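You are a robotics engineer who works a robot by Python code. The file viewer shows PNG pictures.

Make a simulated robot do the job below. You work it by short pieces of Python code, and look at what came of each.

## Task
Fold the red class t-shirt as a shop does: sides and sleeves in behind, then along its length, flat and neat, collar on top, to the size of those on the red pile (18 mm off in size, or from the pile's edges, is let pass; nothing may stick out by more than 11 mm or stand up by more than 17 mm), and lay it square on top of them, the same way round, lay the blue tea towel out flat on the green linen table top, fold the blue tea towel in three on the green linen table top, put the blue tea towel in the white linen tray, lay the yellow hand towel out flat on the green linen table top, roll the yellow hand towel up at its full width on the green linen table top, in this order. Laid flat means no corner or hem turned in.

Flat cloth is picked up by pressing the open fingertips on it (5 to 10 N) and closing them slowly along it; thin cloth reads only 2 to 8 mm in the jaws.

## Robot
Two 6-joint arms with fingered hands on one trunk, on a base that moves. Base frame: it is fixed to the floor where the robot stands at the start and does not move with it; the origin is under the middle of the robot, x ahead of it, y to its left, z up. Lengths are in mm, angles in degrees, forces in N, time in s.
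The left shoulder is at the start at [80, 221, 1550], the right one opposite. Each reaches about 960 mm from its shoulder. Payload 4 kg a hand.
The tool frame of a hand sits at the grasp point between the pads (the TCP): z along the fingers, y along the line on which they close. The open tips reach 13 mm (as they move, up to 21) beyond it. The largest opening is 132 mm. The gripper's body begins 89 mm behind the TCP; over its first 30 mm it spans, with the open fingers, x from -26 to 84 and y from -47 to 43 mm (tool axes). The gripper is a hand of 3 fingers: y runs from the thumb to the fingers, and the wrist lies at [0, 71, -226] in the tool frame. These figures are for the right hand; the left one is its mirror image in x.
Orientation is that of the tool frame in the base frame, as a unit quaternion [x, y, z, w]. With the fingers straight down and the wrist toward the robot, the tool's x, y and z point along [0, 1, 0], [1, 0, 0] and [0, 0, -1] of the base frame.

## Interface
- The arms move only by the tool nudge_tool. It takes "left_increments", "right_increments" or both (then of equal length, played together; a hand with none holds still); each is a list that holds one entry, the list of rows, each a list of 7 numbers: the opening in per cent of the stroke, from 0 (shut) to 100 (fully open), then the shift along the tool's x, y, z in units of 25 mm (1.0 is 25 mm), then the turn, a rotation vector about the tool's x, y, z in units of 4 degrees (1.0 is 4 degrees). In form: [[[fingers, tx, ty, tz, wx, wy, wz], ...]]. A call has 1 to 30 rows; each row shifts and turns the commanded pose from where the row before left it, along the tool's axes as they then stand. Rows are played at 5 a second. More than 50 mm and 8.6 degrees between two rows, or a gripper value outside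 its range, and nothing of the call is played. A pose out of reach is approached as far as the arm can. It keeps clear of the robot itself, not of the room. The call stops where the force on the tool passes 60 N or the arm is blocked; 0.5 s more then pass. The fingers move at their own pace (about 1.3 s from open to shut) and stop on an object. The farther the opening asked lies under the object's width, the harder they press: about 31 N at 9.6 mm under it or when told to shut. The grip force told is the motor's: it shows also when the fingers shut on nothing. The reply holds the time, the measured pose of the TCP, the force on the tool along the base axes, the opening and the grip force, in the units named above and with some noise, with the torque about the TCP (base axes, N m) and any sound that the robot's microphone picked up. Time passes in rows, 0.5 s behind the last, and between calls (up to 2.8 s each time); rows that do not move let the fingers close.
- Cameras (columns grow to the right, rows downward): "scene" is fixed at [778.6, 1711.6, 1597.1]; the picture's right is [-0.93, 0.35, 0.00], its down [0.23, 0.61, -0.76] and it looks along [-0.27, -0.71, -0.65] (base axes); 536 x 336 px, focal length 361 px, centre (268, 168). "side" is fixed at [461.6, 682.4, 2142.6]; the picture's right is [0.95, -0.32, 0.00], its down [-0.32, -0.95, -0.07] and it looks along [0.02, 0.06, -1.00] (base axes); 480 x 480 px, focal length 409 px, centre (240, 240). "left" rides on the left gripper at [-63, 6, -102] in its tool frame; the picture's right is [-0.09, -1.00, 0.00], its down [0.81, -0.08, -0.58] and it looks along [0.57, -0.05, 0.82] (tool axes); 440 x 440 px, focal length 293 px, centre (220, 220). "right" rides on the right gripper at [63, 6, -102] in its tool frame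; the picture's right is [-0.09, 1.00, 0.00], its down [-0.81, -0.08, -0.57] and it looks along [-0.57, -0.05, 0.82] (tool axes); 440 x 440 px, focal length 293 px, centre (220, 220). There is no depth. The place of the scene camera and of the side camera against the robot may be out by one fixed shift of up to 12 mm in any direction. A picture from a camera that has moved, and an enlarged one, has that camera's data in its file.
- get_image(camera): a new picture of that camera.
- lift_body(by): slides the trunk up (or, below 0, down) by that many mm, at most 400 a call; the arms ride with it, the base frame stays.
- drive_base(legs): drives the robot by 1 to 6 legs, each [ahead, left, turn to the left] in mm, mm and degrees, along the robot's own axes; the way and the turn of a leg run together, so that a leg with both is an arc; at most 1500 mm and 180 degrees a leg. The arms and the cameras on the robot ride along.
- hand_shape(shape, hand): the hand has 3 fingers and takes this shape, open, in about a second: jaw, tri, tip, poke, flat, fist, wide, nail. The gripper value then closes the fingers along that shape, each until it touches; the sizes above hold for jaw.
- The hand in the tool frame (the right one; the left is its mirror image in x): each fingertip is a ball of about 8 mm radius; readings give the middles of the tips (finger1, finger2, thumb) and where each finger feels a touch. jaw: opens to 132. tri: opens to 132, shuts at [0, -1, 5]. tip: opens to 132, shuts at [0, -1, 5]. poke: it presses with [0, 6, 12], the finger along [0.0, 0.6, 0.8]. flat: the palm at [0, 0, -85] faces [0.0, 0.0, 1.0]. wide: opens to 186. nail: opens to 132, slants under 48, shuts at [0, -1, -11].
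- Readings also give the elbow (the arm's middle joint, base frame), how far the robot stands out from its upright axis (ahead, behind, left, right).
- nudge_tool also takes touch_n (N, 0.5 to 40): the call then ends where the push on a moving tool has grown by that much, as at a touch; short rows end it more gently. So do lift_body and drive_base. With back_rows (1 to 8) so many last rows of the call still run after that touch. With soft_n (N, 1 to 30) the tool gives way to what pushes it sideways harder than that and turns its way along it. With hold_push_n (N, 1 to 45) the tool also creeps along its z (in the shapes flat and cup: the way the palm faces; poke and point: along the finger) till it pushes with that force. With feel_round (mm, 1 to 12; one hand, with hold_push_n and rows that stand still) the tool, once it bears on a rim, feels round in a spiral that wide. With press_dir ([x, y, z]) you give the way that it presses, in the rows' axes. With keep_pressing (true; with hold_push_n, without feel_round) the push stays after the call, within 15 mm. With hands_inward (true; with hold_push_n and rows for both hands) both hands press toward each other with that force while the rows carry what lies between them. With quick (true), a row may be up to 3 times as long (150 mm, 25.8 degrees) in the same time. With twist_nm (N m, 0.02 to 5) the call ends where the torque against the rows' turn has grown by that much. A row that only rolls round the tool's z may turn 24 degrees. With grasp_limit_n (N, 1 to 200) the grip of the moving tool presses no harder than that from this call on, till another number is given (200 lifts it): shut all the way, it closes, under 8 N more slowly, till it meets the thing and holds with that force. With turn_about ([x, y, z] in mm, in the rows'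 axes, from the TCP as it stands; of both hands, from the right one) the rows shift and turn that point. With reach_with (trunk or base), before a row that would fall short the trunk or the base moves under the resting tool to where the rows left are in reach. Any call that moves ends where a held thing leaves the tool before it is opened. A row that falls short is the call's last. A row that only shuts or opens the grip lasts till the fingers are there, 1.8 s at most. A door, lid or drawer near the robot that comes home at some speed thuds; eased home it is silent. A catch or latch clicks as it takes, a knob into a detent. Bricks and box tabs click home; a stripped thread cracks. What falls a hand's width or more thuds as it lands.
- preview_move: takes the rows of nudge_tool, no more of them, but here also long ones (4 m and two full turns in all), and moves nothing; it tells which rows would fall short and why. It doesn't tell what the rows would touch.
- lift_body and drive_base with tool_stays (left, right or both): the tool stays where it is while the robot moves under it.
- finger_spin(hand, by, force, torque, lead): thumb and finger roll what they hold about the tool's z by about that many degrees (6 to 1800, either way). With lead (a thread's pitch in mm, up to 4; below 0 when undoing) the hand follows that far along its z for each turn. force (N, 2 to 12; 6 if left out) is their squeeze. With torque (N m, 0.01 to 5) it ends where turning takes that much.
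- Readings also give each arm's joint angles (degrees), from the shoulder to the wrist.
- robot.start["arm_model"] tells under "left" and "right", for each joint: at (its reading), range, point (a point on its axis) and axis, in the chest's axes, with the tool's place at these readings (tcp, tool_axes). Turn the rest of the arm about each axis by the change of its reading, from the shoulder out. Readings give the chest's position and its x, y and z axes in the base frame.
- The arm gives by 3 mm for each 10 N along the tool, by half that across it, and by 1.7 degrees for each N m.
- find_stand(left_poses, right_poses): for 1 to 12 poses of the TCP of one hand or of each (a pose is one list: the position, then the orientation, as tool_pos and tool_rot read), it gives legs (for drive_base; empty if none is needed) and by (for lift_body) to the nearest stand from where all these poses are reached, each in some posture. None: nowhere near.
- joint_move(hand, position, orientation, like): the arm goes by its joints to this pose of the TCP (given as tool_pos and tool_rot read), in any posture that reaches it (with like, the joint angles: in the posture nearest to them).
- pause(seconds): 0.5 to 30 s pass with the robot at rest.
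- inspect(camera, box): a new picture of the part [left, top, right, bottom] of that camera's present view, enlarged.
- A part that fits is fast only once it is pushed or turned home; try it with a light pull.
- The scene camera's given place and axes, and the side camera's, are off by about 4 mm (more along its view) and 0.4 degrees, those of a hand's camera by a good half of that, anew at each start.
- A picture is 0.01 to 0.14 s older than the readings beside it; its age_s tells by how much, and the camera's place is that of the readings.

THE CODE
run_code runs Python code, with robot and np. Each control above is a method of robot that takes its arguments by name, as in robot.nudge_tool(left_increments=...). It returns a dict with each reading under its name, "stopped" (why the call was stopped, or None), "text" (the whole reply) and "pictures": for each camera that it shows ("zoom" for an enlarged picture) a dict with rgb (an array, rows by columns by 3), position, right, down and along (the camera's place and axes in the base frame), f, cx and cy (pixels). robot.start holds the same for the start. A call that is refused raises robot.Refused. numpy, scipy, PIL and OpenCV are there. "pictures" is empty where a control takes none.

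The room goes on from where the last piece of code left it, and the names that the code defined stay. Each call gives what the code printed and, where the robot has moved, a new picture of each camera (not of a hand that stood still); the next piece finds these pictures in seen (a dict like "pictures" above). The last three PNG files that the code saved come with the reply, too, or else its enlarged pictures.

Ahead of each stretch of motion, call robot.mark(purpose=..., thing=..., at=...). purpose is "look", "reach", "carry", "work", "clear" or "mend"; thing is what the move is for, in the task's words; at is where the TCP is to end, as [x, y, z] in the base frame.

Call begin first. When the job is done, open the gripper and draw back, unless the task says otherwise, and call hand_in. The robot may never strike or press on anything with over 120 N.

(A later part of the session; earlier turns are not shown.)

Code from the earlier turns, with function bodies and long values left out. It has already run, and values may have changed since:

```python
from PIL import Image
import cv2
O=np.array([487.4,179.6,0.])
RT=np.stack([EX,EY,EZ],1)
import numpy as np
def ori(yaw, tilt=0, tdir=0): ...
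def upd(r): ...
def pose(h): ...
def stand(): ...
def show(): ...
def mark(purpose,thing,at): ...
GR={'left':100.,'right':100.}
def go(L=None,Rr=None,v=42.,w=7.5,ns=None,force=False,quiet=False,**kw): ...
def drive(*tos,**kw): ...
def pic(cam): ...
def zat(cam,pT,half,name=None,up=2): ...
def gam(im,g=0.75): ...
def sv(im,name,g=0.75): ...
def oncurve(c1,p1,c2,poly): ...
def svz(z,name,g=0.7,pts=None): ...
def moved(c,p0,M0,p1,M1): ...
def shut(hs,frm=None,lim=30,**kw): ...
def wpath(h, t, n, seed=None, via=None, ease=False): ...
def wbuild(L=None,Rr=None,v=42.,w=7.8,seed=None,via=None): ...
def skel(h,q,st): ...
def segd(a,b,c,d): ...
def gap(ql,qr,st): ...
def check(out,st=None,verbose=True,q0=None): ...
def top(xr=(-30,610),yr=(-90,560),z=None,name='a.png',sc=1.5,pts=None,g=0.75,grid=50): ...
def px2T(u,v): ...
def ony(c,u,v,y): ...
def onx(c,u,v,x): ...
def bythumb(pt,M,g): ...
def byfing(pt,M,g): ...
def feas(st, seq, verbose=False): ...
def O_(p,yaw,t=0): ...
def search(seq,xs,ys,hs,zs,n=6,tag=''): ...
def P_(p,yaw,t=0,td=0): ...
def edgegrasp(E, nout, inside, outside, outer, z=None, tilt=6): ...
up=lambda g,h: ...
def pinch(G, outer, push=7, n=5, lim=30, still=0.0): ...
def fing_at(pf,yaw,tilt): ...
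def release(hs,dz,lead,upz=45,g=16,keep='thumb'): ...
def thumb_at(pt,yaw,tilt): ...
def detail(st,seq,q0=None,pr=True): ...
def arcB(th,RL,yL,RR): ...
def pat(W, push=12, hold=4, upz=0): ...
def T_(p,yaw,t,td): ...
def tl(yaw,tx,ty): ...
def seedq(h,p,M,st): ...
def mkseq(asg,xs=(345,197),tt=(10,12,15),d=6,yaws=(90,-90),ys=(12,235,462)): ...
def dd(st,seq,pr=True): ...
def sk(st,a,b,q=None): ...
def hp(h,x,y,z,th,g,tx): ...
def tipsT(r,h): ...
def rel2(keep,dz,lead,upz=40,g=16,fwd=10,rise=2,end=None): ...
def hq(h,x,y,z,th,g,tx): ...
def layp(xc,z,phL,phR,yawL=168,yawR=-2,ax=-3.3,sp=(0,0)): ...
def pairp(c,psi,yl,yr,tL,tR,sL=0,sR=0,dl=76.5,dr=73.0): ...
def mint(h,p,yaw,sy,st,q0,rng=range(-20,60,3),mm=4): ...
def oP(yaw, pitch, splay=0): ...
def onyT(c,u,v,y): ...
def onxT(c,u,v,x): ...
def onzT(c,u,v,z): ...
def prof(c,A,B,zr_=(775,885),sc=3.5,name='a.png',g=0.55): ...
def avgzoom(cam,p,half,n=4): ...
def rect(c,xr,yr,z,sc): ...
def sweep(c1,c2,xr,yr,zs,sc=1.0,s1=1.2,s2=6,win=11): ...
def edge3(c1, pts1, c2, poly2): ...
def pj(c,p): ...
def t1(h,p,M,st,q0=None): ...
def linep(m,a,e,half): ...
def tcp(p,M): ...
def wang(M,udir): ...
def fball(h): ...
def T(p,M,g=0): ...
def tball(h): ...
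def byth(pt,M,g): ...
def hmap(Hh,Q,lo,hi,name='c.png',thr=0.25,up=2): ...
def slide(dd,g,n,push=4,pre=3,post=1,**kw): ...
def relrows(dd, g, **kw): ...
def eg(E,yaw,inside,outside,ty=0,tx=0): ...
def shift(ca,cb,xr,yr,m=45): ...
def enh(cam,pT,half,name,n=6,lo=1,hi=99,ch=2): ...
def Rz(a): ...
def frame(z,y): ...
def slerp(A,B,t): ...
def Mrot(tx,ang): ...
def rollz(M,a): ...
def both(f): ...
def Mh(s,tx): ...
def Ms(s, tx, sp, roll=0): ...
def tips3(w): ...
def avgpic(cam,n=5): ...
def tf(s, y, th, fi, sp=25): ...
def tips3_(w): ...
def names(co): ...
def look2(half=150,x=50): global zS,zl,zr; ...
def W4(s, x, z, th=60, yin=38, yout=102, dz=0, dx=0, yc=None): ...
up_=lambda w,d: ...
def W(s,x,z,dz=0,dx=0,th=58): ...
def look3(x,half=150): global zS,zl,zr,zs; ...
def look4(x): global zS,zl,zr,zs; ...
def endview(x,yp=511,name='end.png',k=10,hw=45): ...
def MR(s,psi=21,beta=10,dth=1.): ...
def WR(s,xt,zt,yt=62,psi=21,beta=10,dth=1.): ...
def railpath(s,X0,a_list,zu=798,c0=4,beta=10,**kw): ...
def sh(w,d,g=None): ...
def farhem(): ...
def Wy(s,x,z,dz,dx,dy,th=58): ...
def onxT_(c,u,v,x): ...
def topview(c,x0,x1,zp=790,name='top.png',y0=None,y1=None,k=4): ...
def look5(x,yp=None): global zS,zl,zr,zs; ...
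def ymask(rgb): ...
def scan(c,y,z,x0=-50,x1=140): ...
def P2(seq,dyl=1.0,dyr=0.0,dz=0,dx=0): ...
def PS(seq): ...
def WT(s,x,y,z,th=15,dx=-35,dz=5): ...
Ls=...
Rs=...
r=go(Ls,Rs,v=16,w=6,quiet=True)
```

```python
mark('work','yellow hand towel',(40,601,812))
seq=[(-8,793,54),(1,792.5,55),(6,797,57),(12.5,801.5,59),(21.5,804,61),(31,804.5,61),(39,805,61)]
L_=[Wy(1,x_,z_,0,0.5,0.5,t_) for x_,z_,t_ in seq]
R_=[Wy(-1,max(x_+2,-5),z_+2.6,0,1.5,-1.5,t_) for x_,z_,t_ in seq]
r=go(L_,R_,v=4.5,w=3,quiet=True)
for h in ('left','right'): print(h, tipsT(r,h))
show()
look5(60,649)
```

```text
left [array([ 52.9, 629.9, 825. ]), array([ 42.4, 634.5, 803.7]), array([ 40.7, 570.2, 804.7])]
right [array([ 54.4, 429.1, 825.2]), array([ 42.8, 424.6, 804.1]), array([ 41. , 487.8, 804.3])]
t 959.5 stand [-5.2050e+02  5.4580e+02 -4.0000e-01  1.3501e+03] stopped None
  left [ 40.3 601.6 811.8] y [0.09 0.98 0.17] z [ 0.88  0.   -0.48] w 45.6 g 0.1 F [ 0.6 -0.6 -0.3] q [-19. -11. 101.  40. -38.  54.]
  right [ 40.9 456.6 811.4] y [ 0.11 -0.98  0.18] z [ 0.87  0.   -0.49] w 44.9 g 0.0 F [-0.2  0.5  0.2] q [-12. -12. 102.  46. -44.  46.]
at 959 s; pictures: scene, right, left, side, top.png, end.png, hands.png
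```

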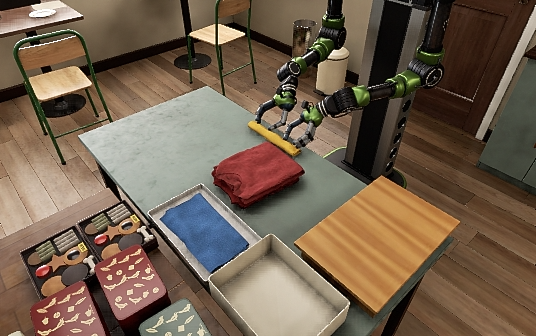

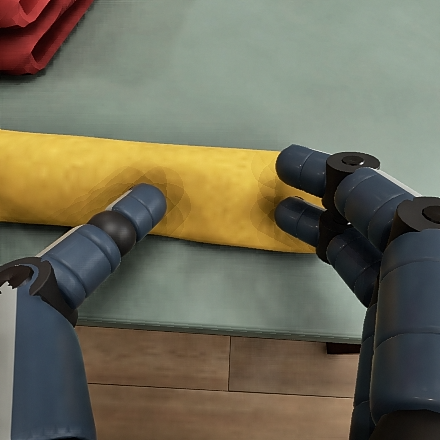

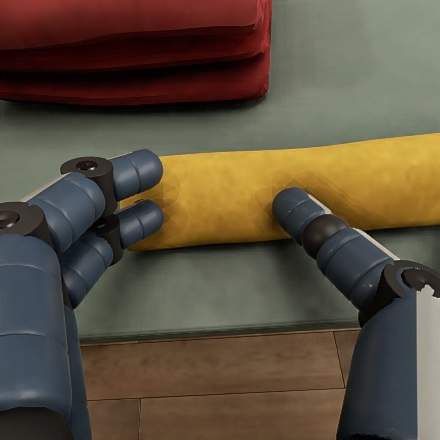

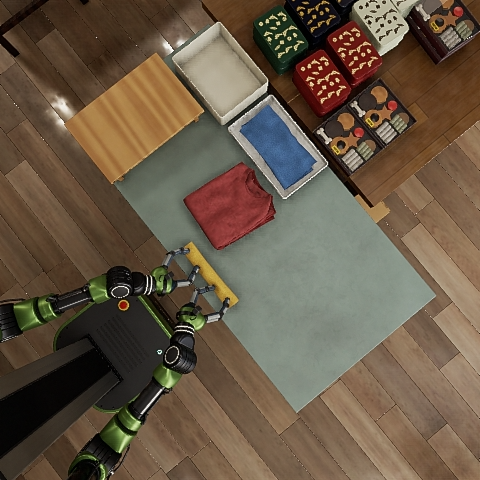

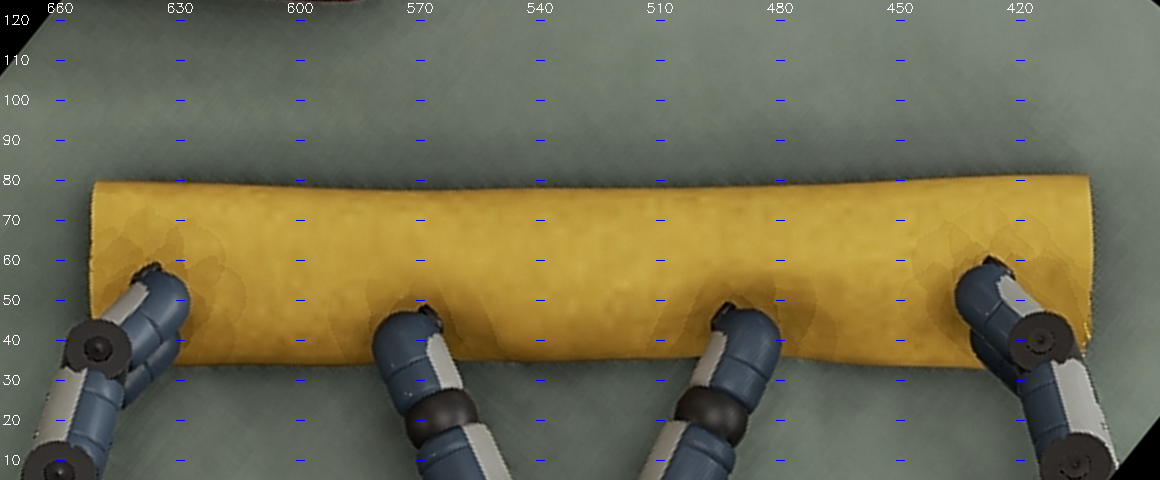

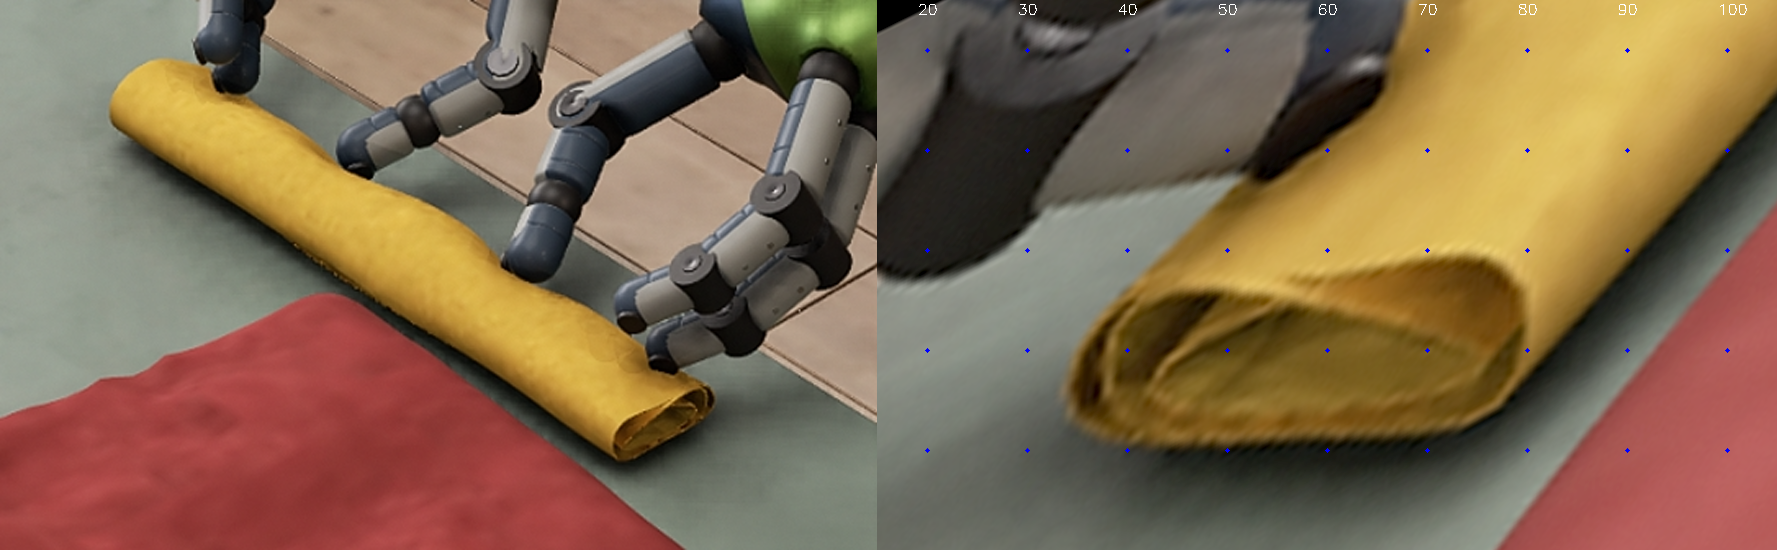

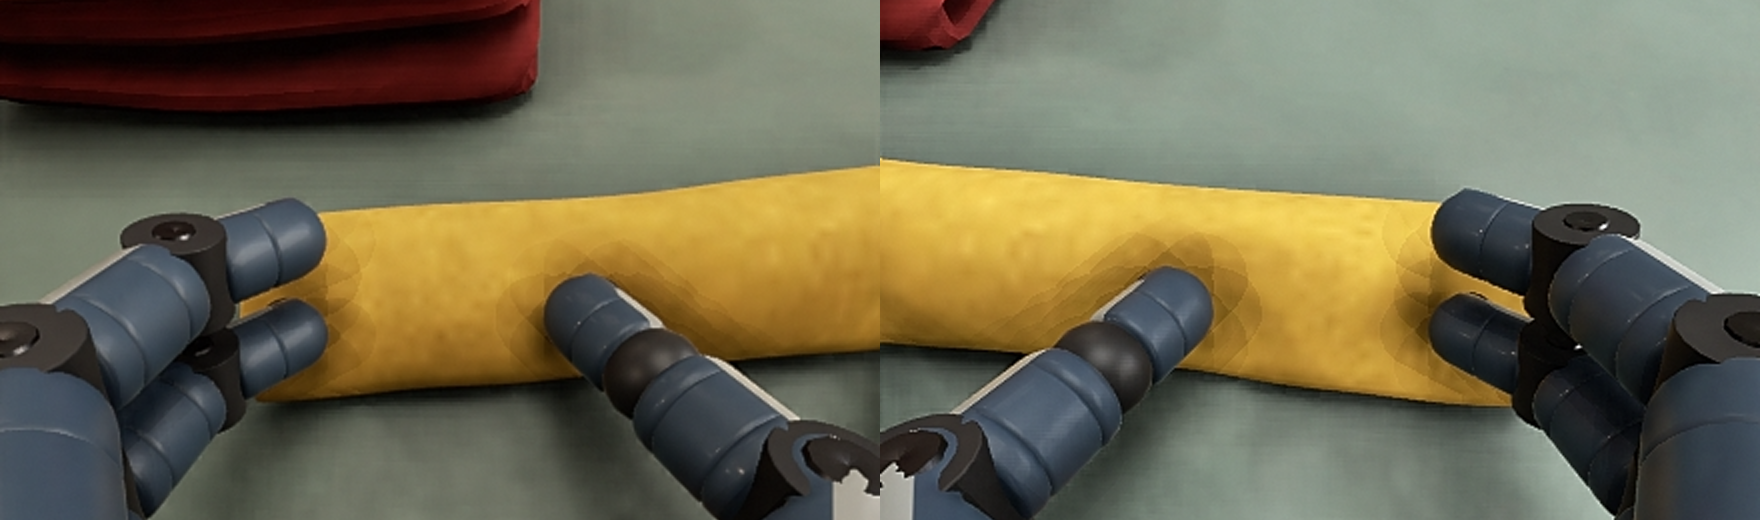

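```python
mark('work','yellow hand towel',(58,601,816))
seq=[(49,806.5,61),(58,809,61)]
L_=[Wy(1,x_,z_,0,0.5,0.5,t_) for x_,z_,t_ in seq]
R_=[Wy(-1,x_+1,z_,0,1,-1.5,t_) for x_,z_,t_ in seq]
r=go(L_,R_,v=4.5,w=3,quiet=True)
for h in ('left','right'): print(h, tipsT(r,h))
look5(60,649)
```

```text
left [array([ 70.3, 628.1, 830.7]), array([ 59.5, 632.8, 809.5]), array([ 58. , 568.5, 810.1])]
right [array([ 71.2, 428. , 830.3]), array([ 59.7, 423.7, 809.1]), array([ 58.5, 487. , 809.7])]
at 961 s; pictures: scene, right, left, side, top.png, end.png, hands.png
```

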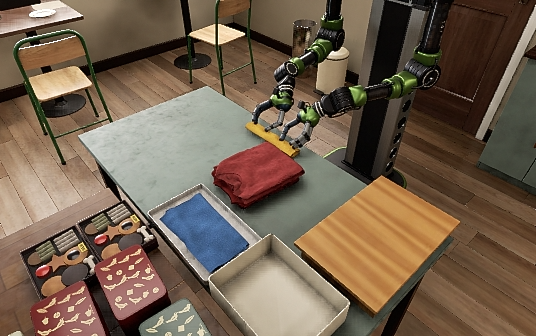

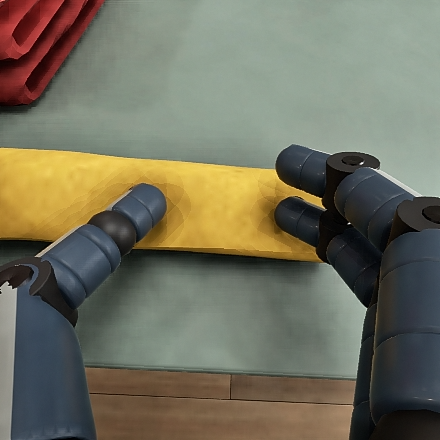

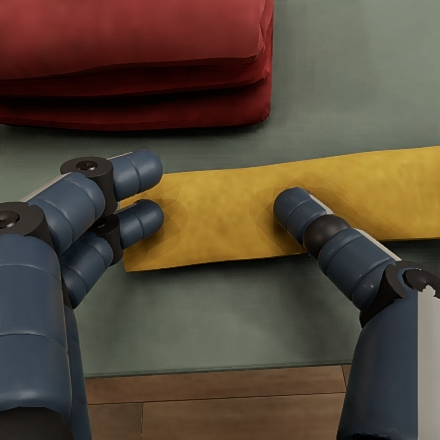

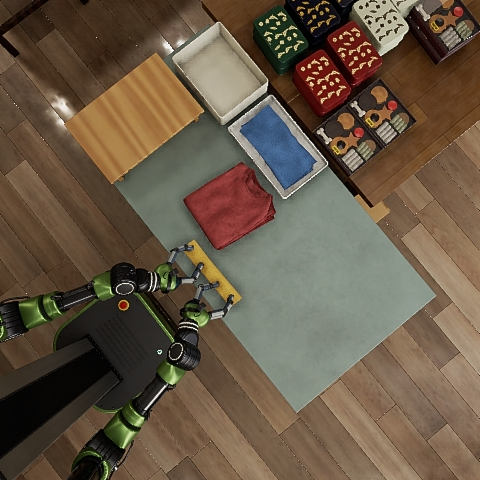

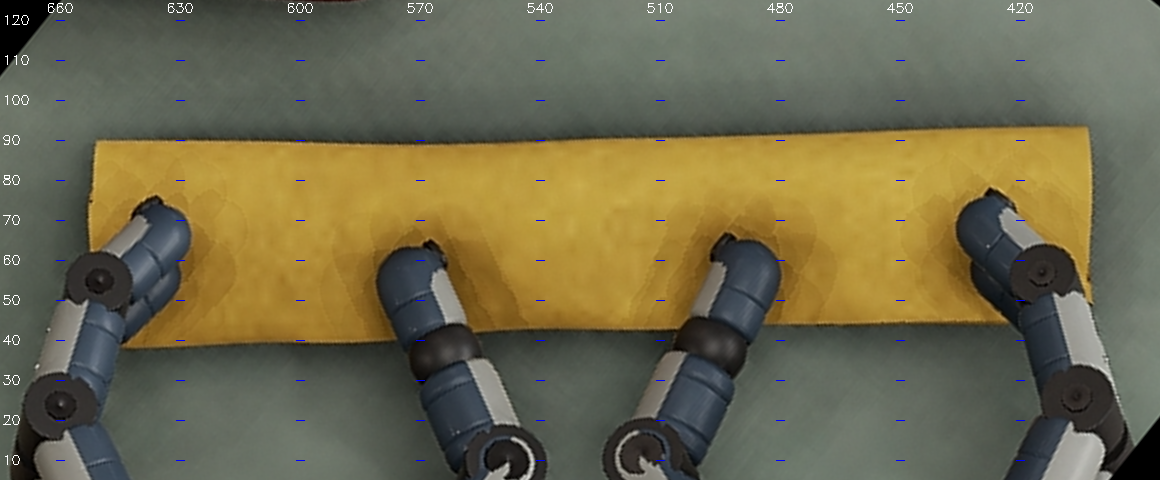

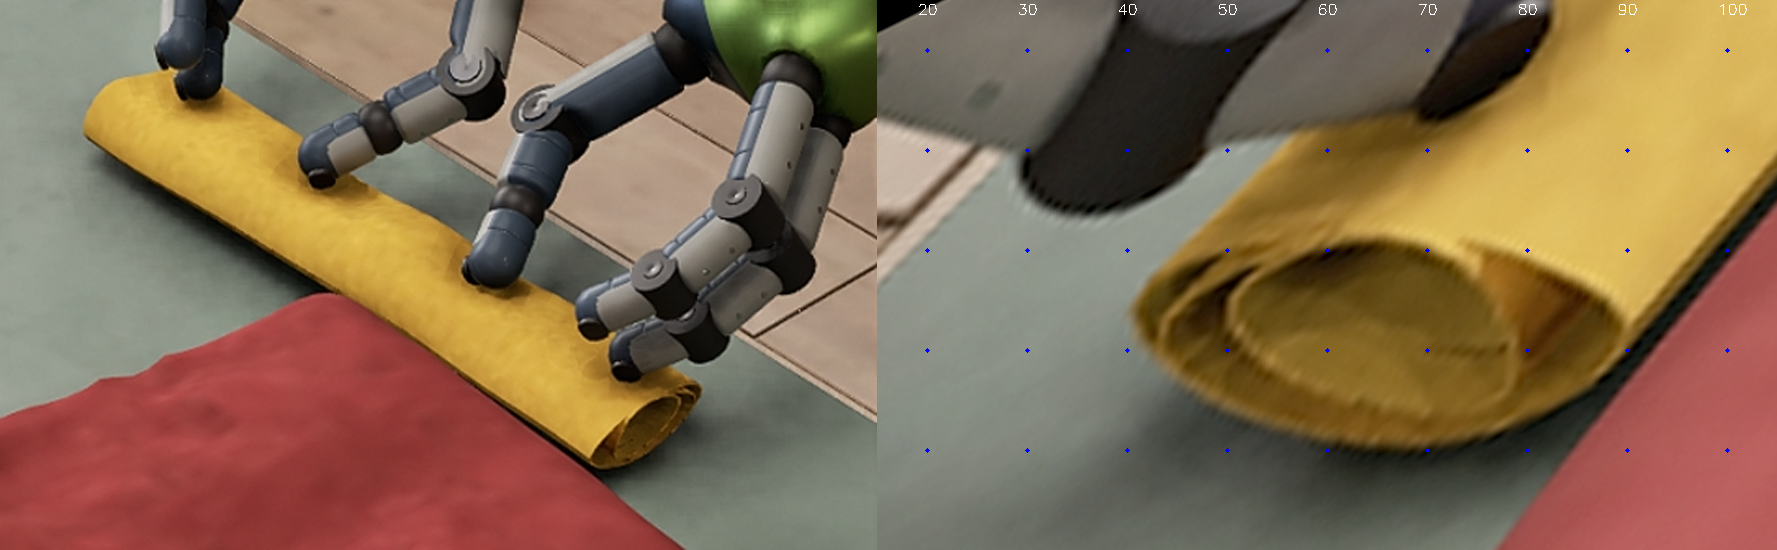

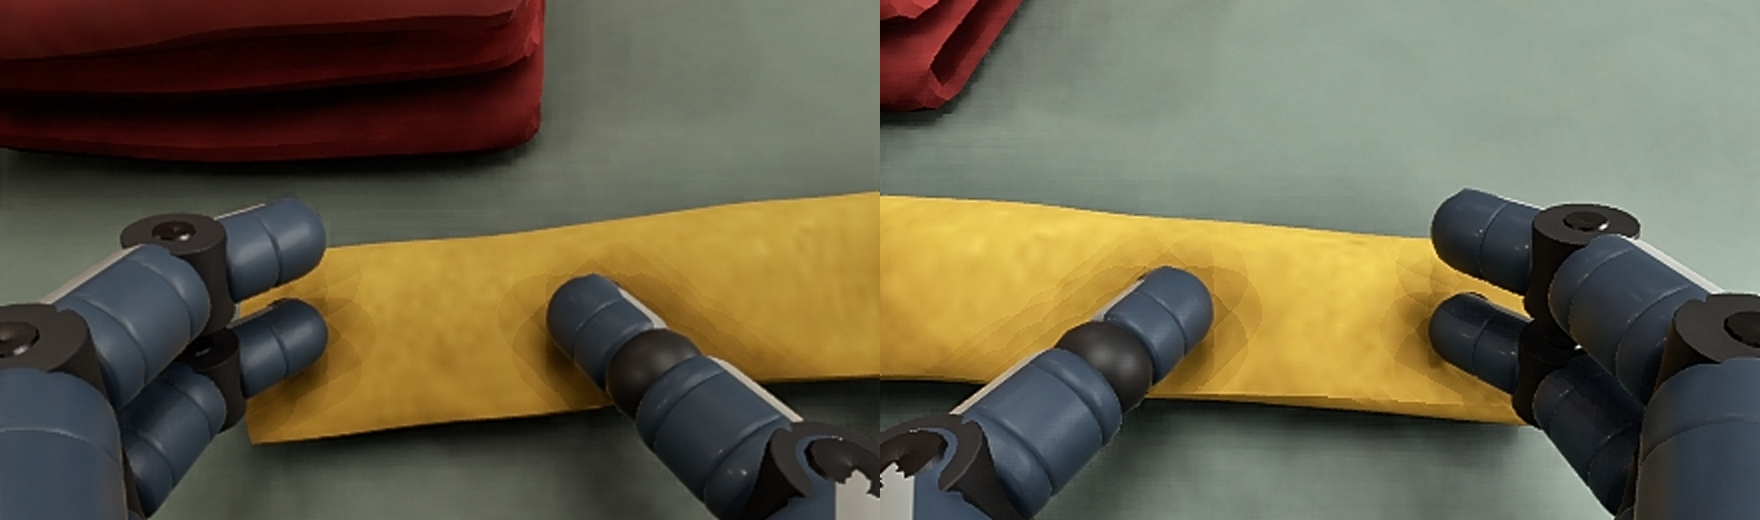

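```python
mark('clear','yellow hand towel',(45,603,850))
L_=[Wy(1,58,814,0,0.5,1,61),Wy(1,57,820,0,0.5,1,60),Wy(1,42,846,0,0,4,52)]
R_=[Wy(-1,59,814,0,1,-1.5,61),Wy(-1,58,820,0,1,-2,60),Wy(-1,42,846,0,0,-5,52)]
r=go(L_,R_,ns=[2,2,3],quiet=True)
look5(60,649)
```

```text
at 963 s; pictures: scene, right, left, side, top.png, end.png, hands.png
```

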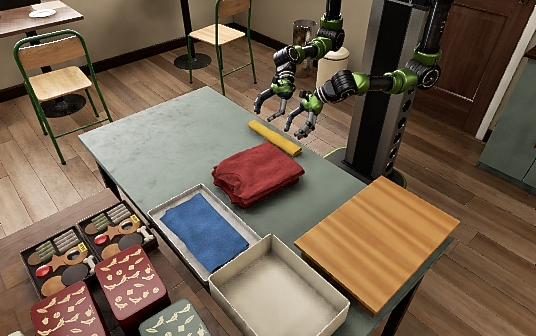

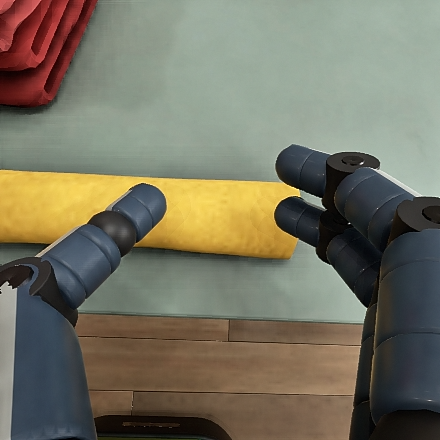

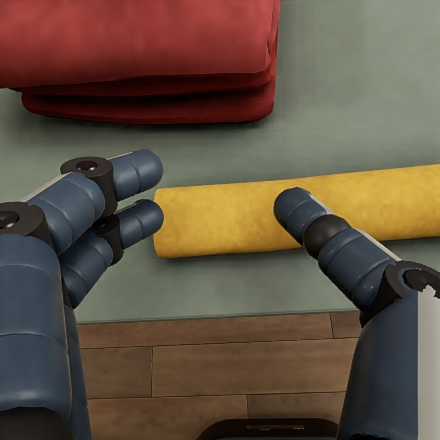

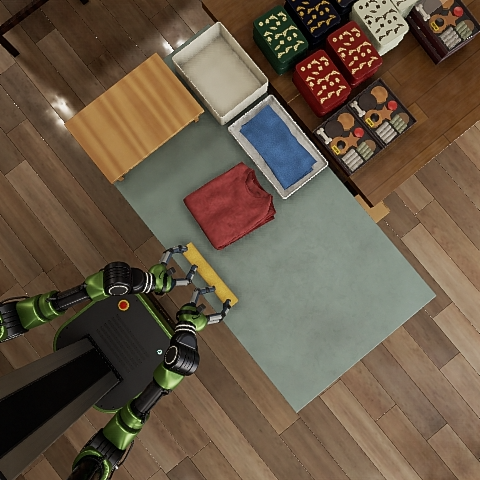

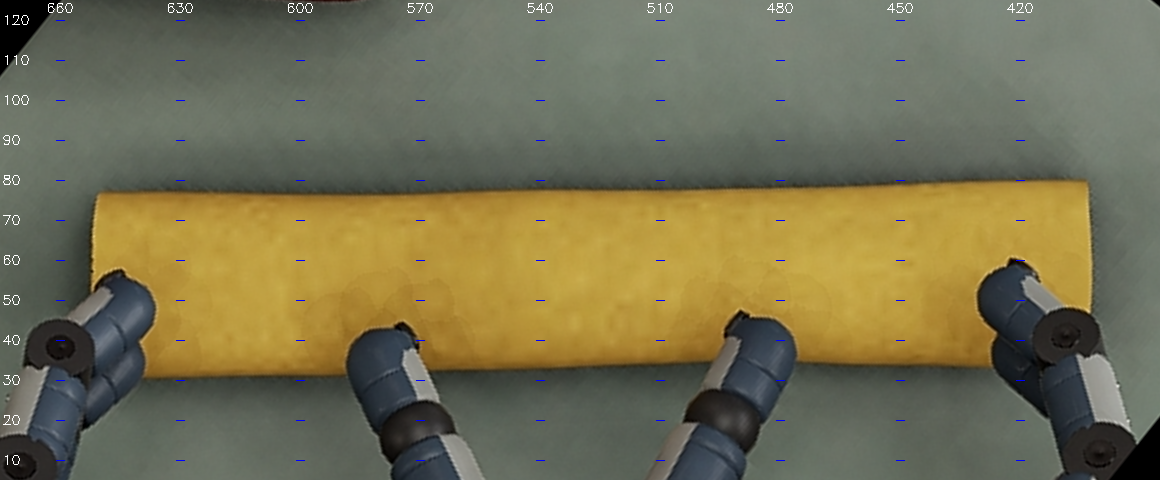

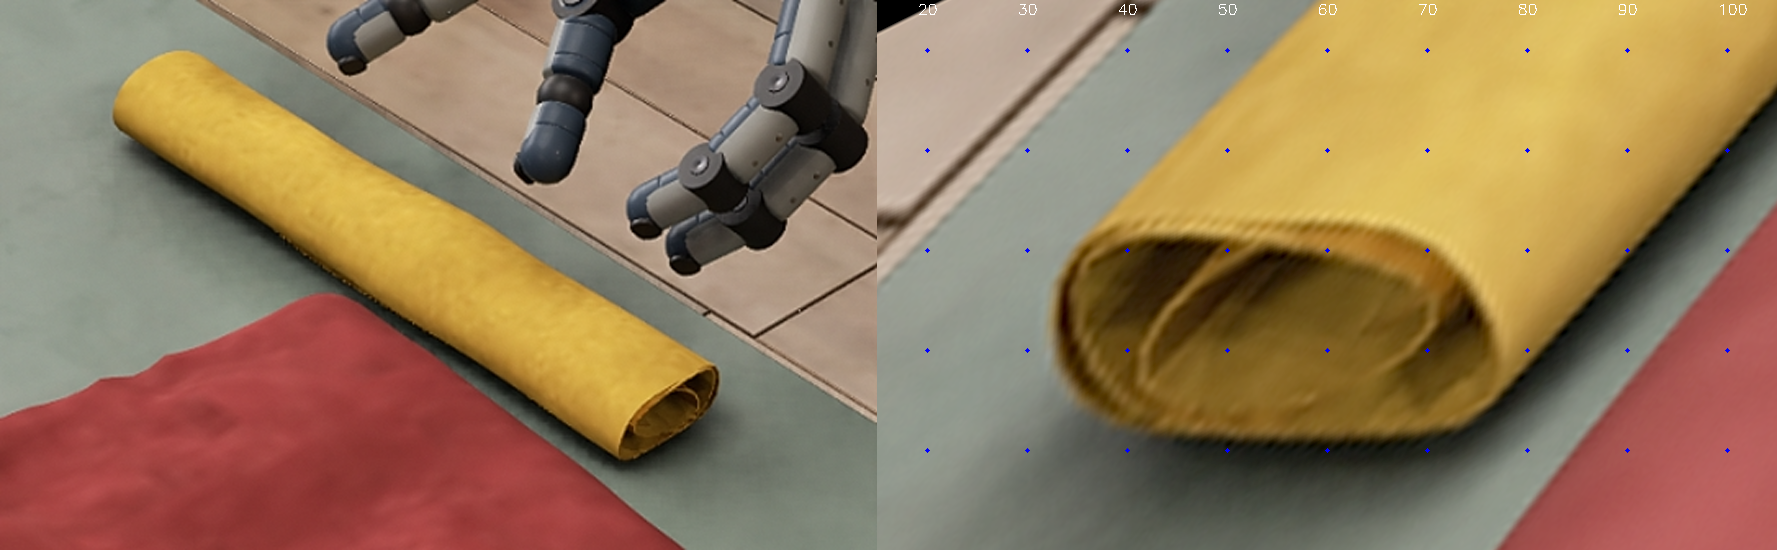

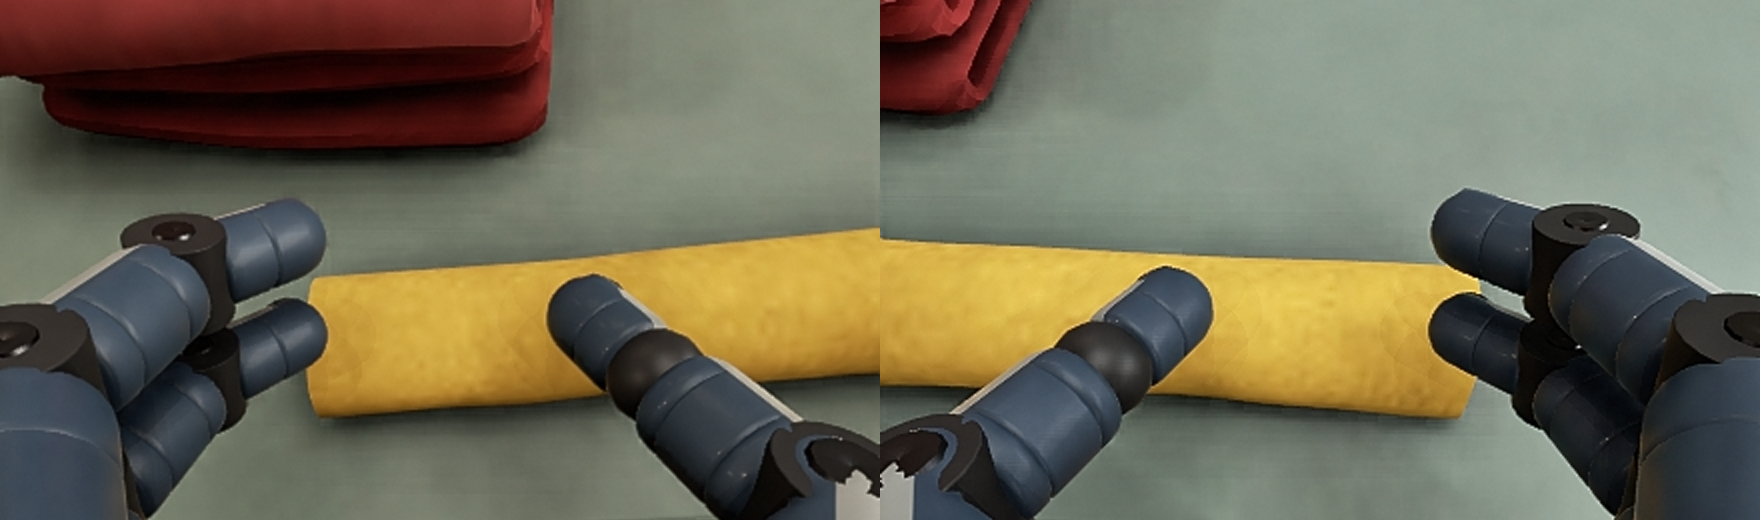

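```python
for nm in ('TRAY_HOME','TRAY_PARK','BASK_HOME','BASK_PARK'):
    print(nm, globals().get(nm))
def planview(c,x0,x1,y0,y1,zp,k=3,name='plan.png',step=20):
    ys=np.arange(y1,y0,-1/k); xs=np.arange(x1,x0,-1/k)
    Yg,Xg=np.meshgrid(ys,xs); P=np.stack([Xg,Yg,np.full_like(Xg,zp)],-1)@RT.T+O-c['position']
    d=P@c['along']; u=c['cx']+c['f']*(P@c['right'])/d; v=c['cy']+c['f']*(P@c['down'])/d
    im=cv2.remap(c['rgb'],(u-.5).astype('f4'),(v-.5).astype('f4'),cv2.INTER_CUBIC)
    xl=range(int(np.ceil(x0/step)*step),int(x1),step); yl=range(int(np.ceil(y0/step)*step),int(y1),step)
    for xx in xl:
        rw=int((x1-xx)*k); cv2.putText(im,str(xx),(2,rw+4),0,.42,(0,255,255),1)
        for yy in yl: cv2.circle(im,(int((y1-yy)*k),rw),1,(0,0,255),-1)
    for yy in yl: cv2.putText(im,str(yy),(int((y1-yy)*k)-16,12),0,.42,(0,255,255),1)
    Image.fromarray(im).save(name); return im
cb=zat('side',(498,1020,854),180,'a.png'); planview(cb,380,620,860,1180,854,name='a.png')
ct=zat('side',(501,720,804),200,'b.png'); planview(ct,380,620,540,900,804,name='b.png')
```

```text
TRAY_HOME ((array([404.92715467, 370.17004122, 798.7       ]), array([[-0.97707091,  0.12800279,  0.1701403 ],
       [ 0.12689069,  0.99176338, -0.01744019],
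       [-0.17097131,  0.00454892, -0.98526551]])), (array([366.14030996,  73.37570051, 799.        ]), array([[ 0.97510428, -0.13448184,  0.17631299],
       [-0.13201978, -0.9909145 , -0.02567566],
       [ 0.17816401,  0.00175964, -0.98399923]])))
TRAY_PARK ((array([501.74798537, 867.19331707, 800.4       ]), array([[-0.98568532, -0.00737597,  0.16843411],
       [-0.00702127,  0.9999717 ,  0.00270137],
       [-0.16844926,  0.00148008, -0.98570921]])), (array([502.48884407, 565.08760523, 800.7       ]), array([[ 0.98393311,  0.00347984,  0.17850357],
       [ 0.0030684 , -0.99999196,  0.00258096],
       [ 0.17851111, -0.00199177, -0.98393588]])))
BASK_HOME ((array([124.43463406, 379.63555135, 845.3       ]), array([[-9.83225616e-01, -5.84168753e-02,  1.72785579e-01],
       [-5.74918850e-02,  9.98292245e-01,  1.03574589e-02],
       [-1.73095554e-01,  2.49950260e-04, -9.84905004e-01]])), (array([137.62798412, 125.07093182, 844.5       ]), array([[ 0.98270795,  0.05622496,  0.17641951],
       [ 0.05575525, -0.99841537,  0.00762235],
       [ 0.17656852,  0.00234577, -0.98428556]])))
BASK_PARK ((array([ 498.24261127, 1148.66877311,  852.6       ]), array([[-0.98272018,  0.00212613,  0.18508517],
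       [ 0.00308731,  0.9999832 ,  0.00490514],
       [-0.18507163,  0.0053918 , -0.98271024]])), (array([497.82680399, 893.08393963, 852.        ]), array([[ 0.982971  , -0.01010833,  0.18348254],
       [-0.01148861, -0.99991313,  0.00646121],
       [ 0.18340129, -0.00845914, -0.98300173]])))
at 963 s; pictures: a.png, b.png
```

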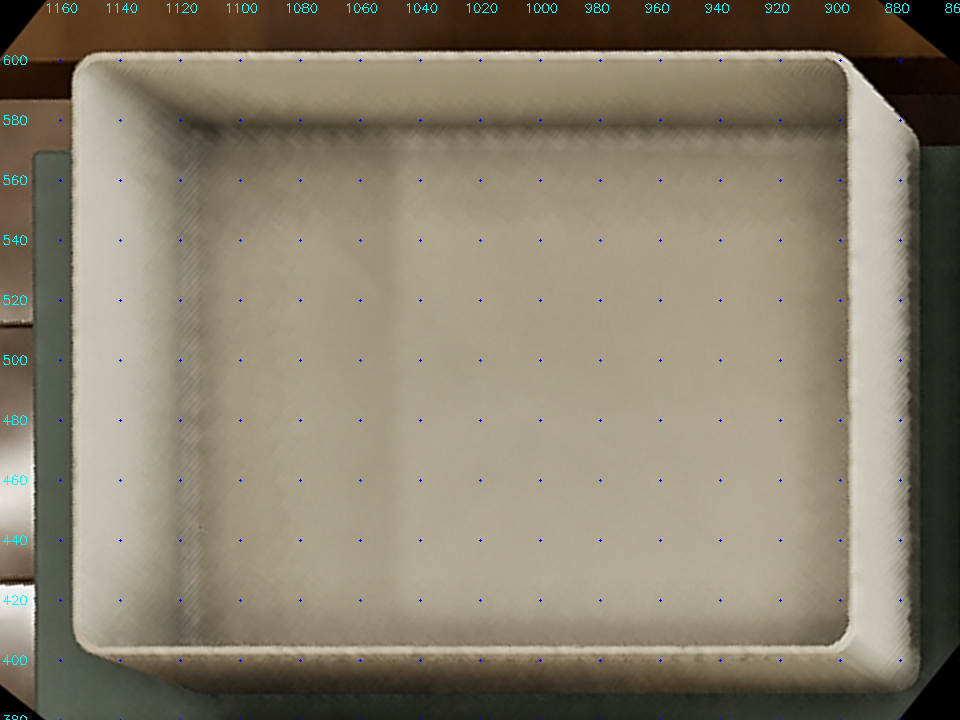

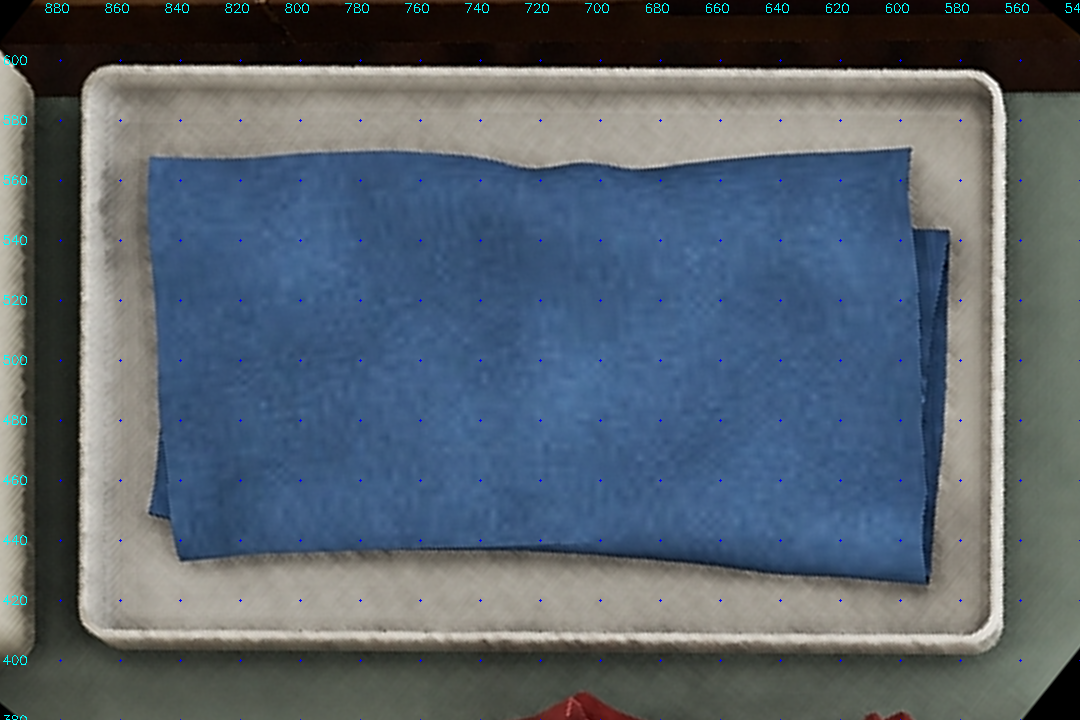

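```python
stB=(-175,778,0,1350)
ML,MR=ori(90,10,0),ori(-90,10,0)
for z_ in (845,930,950):
    print(z_,sk(stB,(np.array([499,1149,z_]),ML),(np.array([498,893,z_]),MR))[:2])
print(sk(stB,(np.array([470,900,948]),ML),(np.array([470,644,948]),MR))[:2])
print(stand(),GR)
```

```text
845 ([('l', 0, 14, [22, 36, 59, 41, -101, 71]), ('r', 0, 46, [-26, 40, 53, 34, -69, 107])], (156, 2, 2))
930 ([('l', 0, 4, [22, 38, 71, 44, -111, 80]), ('r', 0, 35, [-26, 41, 65, 32, -80, 114])], (156, 2, 2))
950 ([('l', 0, 2, [22, 39, 73, 44, -113, 82]), ('r', 0, 33, [-26, 42, 67, 32, -82, 116])], (156, 2, 2))
([('l', 0, 12, [-3, 28, 92, 41, -103, 104]), ('r', 0, 12, [-2, 28, 92, 41, -103, 104])], (156, 2, 2))
(np.float64(-520.5072842535203), np.float64(545.7634900201963), np.float64(-0.3999999999999986), 1350.2) {'left': 34.72613585981911, 'right': 34.72613585981911}
at 963 s; pictures: none, as the robot has not moved
```

```python
mark('reach','basket',(499,1149,920))
st=stand(); a=np.radians(st[2]); Rz=np.array([[np.cos(a),-np.sin(a),0],[np.sin(a),np.cos(a),0],[0,0,1]])
def rel(p): return np.array([st[0],st[1],0])+Rz@(np.array(p,float)-[stB[0],stB[1],0])
pl,pr=rel((499,1149,920)),rel((498,893,920))
r=go([(np.array([60,700,900.]),ori(90,32,0),35),(pl,Rz@ML,35)],[(np.array([60,510,900.]),ori(-90,32,0),35),(pr,Rz@MR,35)],quiet=True)
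r=drive((stB[0],stB[1],0))
show()
print(r['stopped'])
```

```text
t 969.0 stand [-1.7280e+02  7.7800e+02 -1.0000e-01  1.3515e+03] stopped None
  left [ 501.5 1148.9  918.8] y [ 0.  1. -0.] z [ 0.17 -0.   -0.99] w 46.5 g 0.1 F [ 0.3  0.1 -0.1] q [  21.   37.   70.   43. -110.   79.]
  right [499.3 893.4 921.2] y [-0. -1. -0.] z [ 0.17  0.   -0.98] w 44.9 g 0.0 F [ 0.8 -1.1  0.2] q [-25.  40.  66.  32. -80. 113.]
t 969.0 stand [-1.7280e+02  7.7800e+02 -1.0000e-01  1.3515e+03] stopped None
  left [ 501.5 1148.9  918.8] y [ 0.  1. -0.] z [ 0.17 -0.   -0.99] w 46.5 g 0.1 F [ 0.3  0.1 -0.1] q [  21.   37.   70.   43. -110.   79.]
  right [499.3 893.4 921.2] y [-0. -1. -0.] z [ 0.17  0.   -0.98] w 44.9 g 0.0 F [ 0.8 -1.1  0.2] q [-25.  40.  66.  32. -80. 113.]
None
at 969 s; pictures: scene, right, left, side
```

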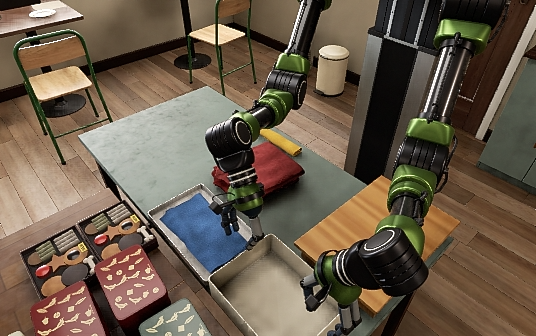

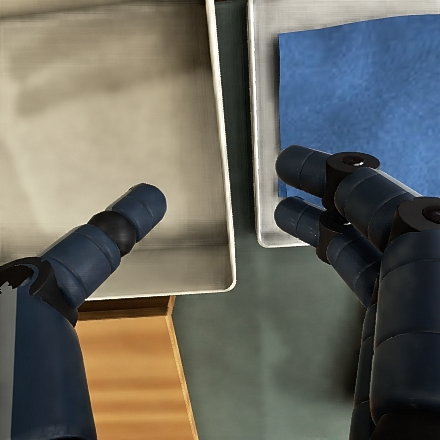

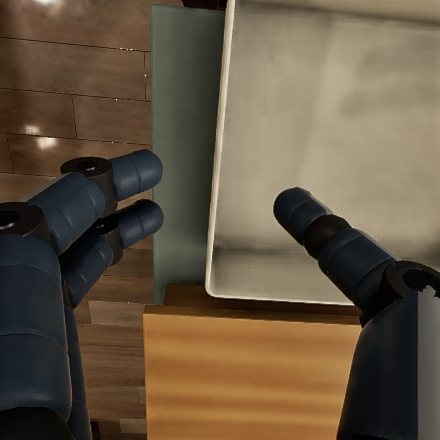

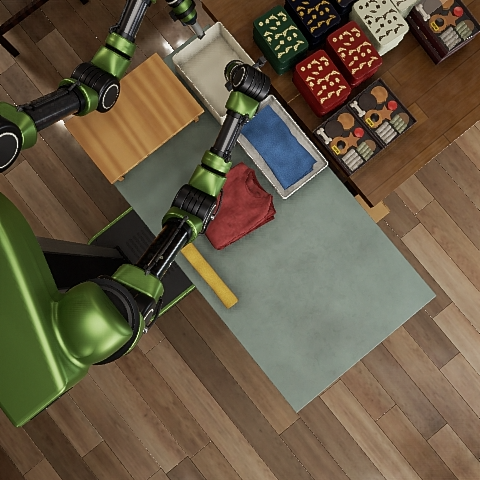

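```python
zl=pic('left'); zr=pic('right')
a=planview(zl,390,610,1100,1200,854,k=4,name='a.png',step=10); b=planview(zr,390,610,845,945,854,k=4,name='a.png',step=10)
Image.fromarray(np.hstack([a,b])).save('a.png')
c=planview(zr,390,610,820,920,804,k=4,name='b.png',step=10)
```

```text
at 969 s; pictures: a.png, b.png
```

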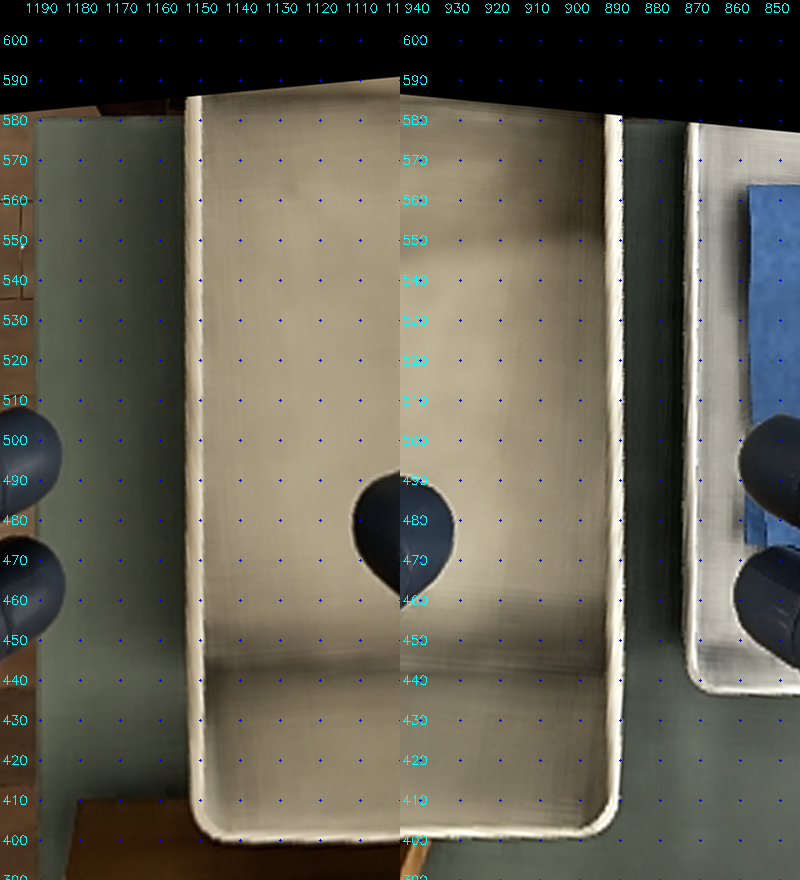

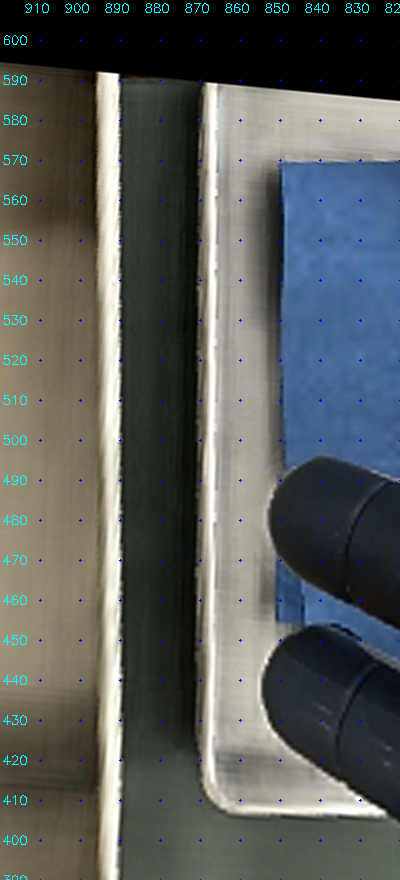

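```python
mark('reach','basket',(499.5,1150,844))
r=go([(np.array([499.5,1150,865.]),ML,30),(np.array([499.5,1150,844.]),ML,24)],[(np.array([499,892.5,865.]),MR,30),(np.array([499,892.5,844.]),MR,24)],v=22,quiet=True)
r=upd(robot.nudge_tool(left_increments=[[[0,0,0,0,0,0,0]]*2],right_increments=[[[0,0,0,0,0,0,0]]*2],grasp_limit_n=25)); GR['left']=GR['right']=0
show(); print(r['stopped'])
for h in ('left','right'): print(h,tipsT(r,h))
```

```text
t 973.6 stand [-1.7280e+02  7.7800e+02 -1.0000e-01  1.3514e+03] stopped None
  left [ 498.2 1148.9  845.8] y [ 0.  1. -0.] z [ 0.17 -0.   -0.99] w 0.3 g 25.5 F [-0.   0.4 -0.7] q [  21.   35.   62.   41. -102.   72.]
  right [498.8 891.2 843.1] y [-0. -1. -0.] z [ 0.17  0.   -0.99] w 0.0 g 24.5 F [1.1 0.8 0. ] q [-25.  38.  56.  34. -70. 106.]
None
left [array([ 511.3, 1156. ,  842.7]), array([ 486.2, 1154.9,  839.5]), array([ 498.5, 1141.7,  843.1])]
right [array([511. , 885.4, 840.1]), array([486.9, 884.9, 836. ]), array([499. , 898.8, 841. ])]
at 974 s; pictures: scene, right, left, side
```

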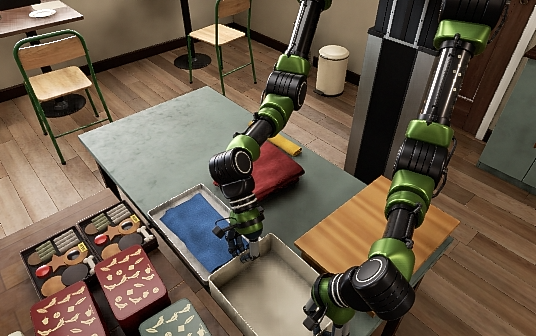

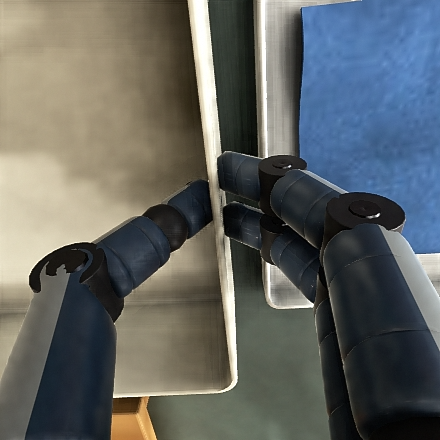

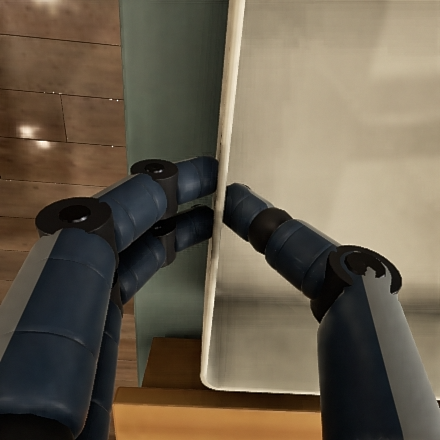

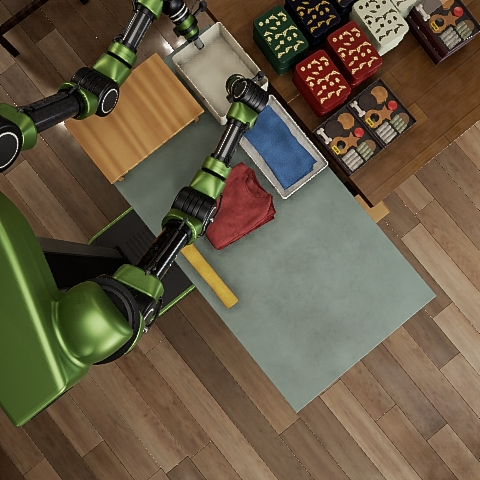

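```python
mark('carry','basket',(126,381,846))
(pl0,Ml_),(pr0,Mr_)=pose('left'),pose('right')
ds=[(0,0,18),(0,0,52),(0,-70,92),(-25,-240,112)]
r=go([(pl0+np.array(d,float),Ml_,0) for d in ds],[(pr0+np.array(d,float),Mr_,0) for d in ds],ns=[2,2,3,6],quiet=True)
show(); print(r['stopped'])
svz if False else None
c=zat('scene',(474,780,910),190,'a.png')
```

```text
t 976.8 stand [-1.7290e+02  7.7790e+02 -1.0000e-01  1.3507e+03] stopped None
  left [476.7 904.9 955.5] y [0. 1. 0.] z [ 0.17  0.   -0.98] w 0.6 g 24.7 F [0.2 2.  0.1] q [  -3.   29.   92.   41. -104.  105.]
  right [474.  646.5 956.4] y [-0. -1. -0.] z [ 0.17  0.   -0.98] w 0.0 g 24.9 F [ 0.1 -1.6 -0.5] q [  -2.   28.   92.   41. -104.  105.]
None
at 977 s; pictures: scene, right, left, side, a.png
```

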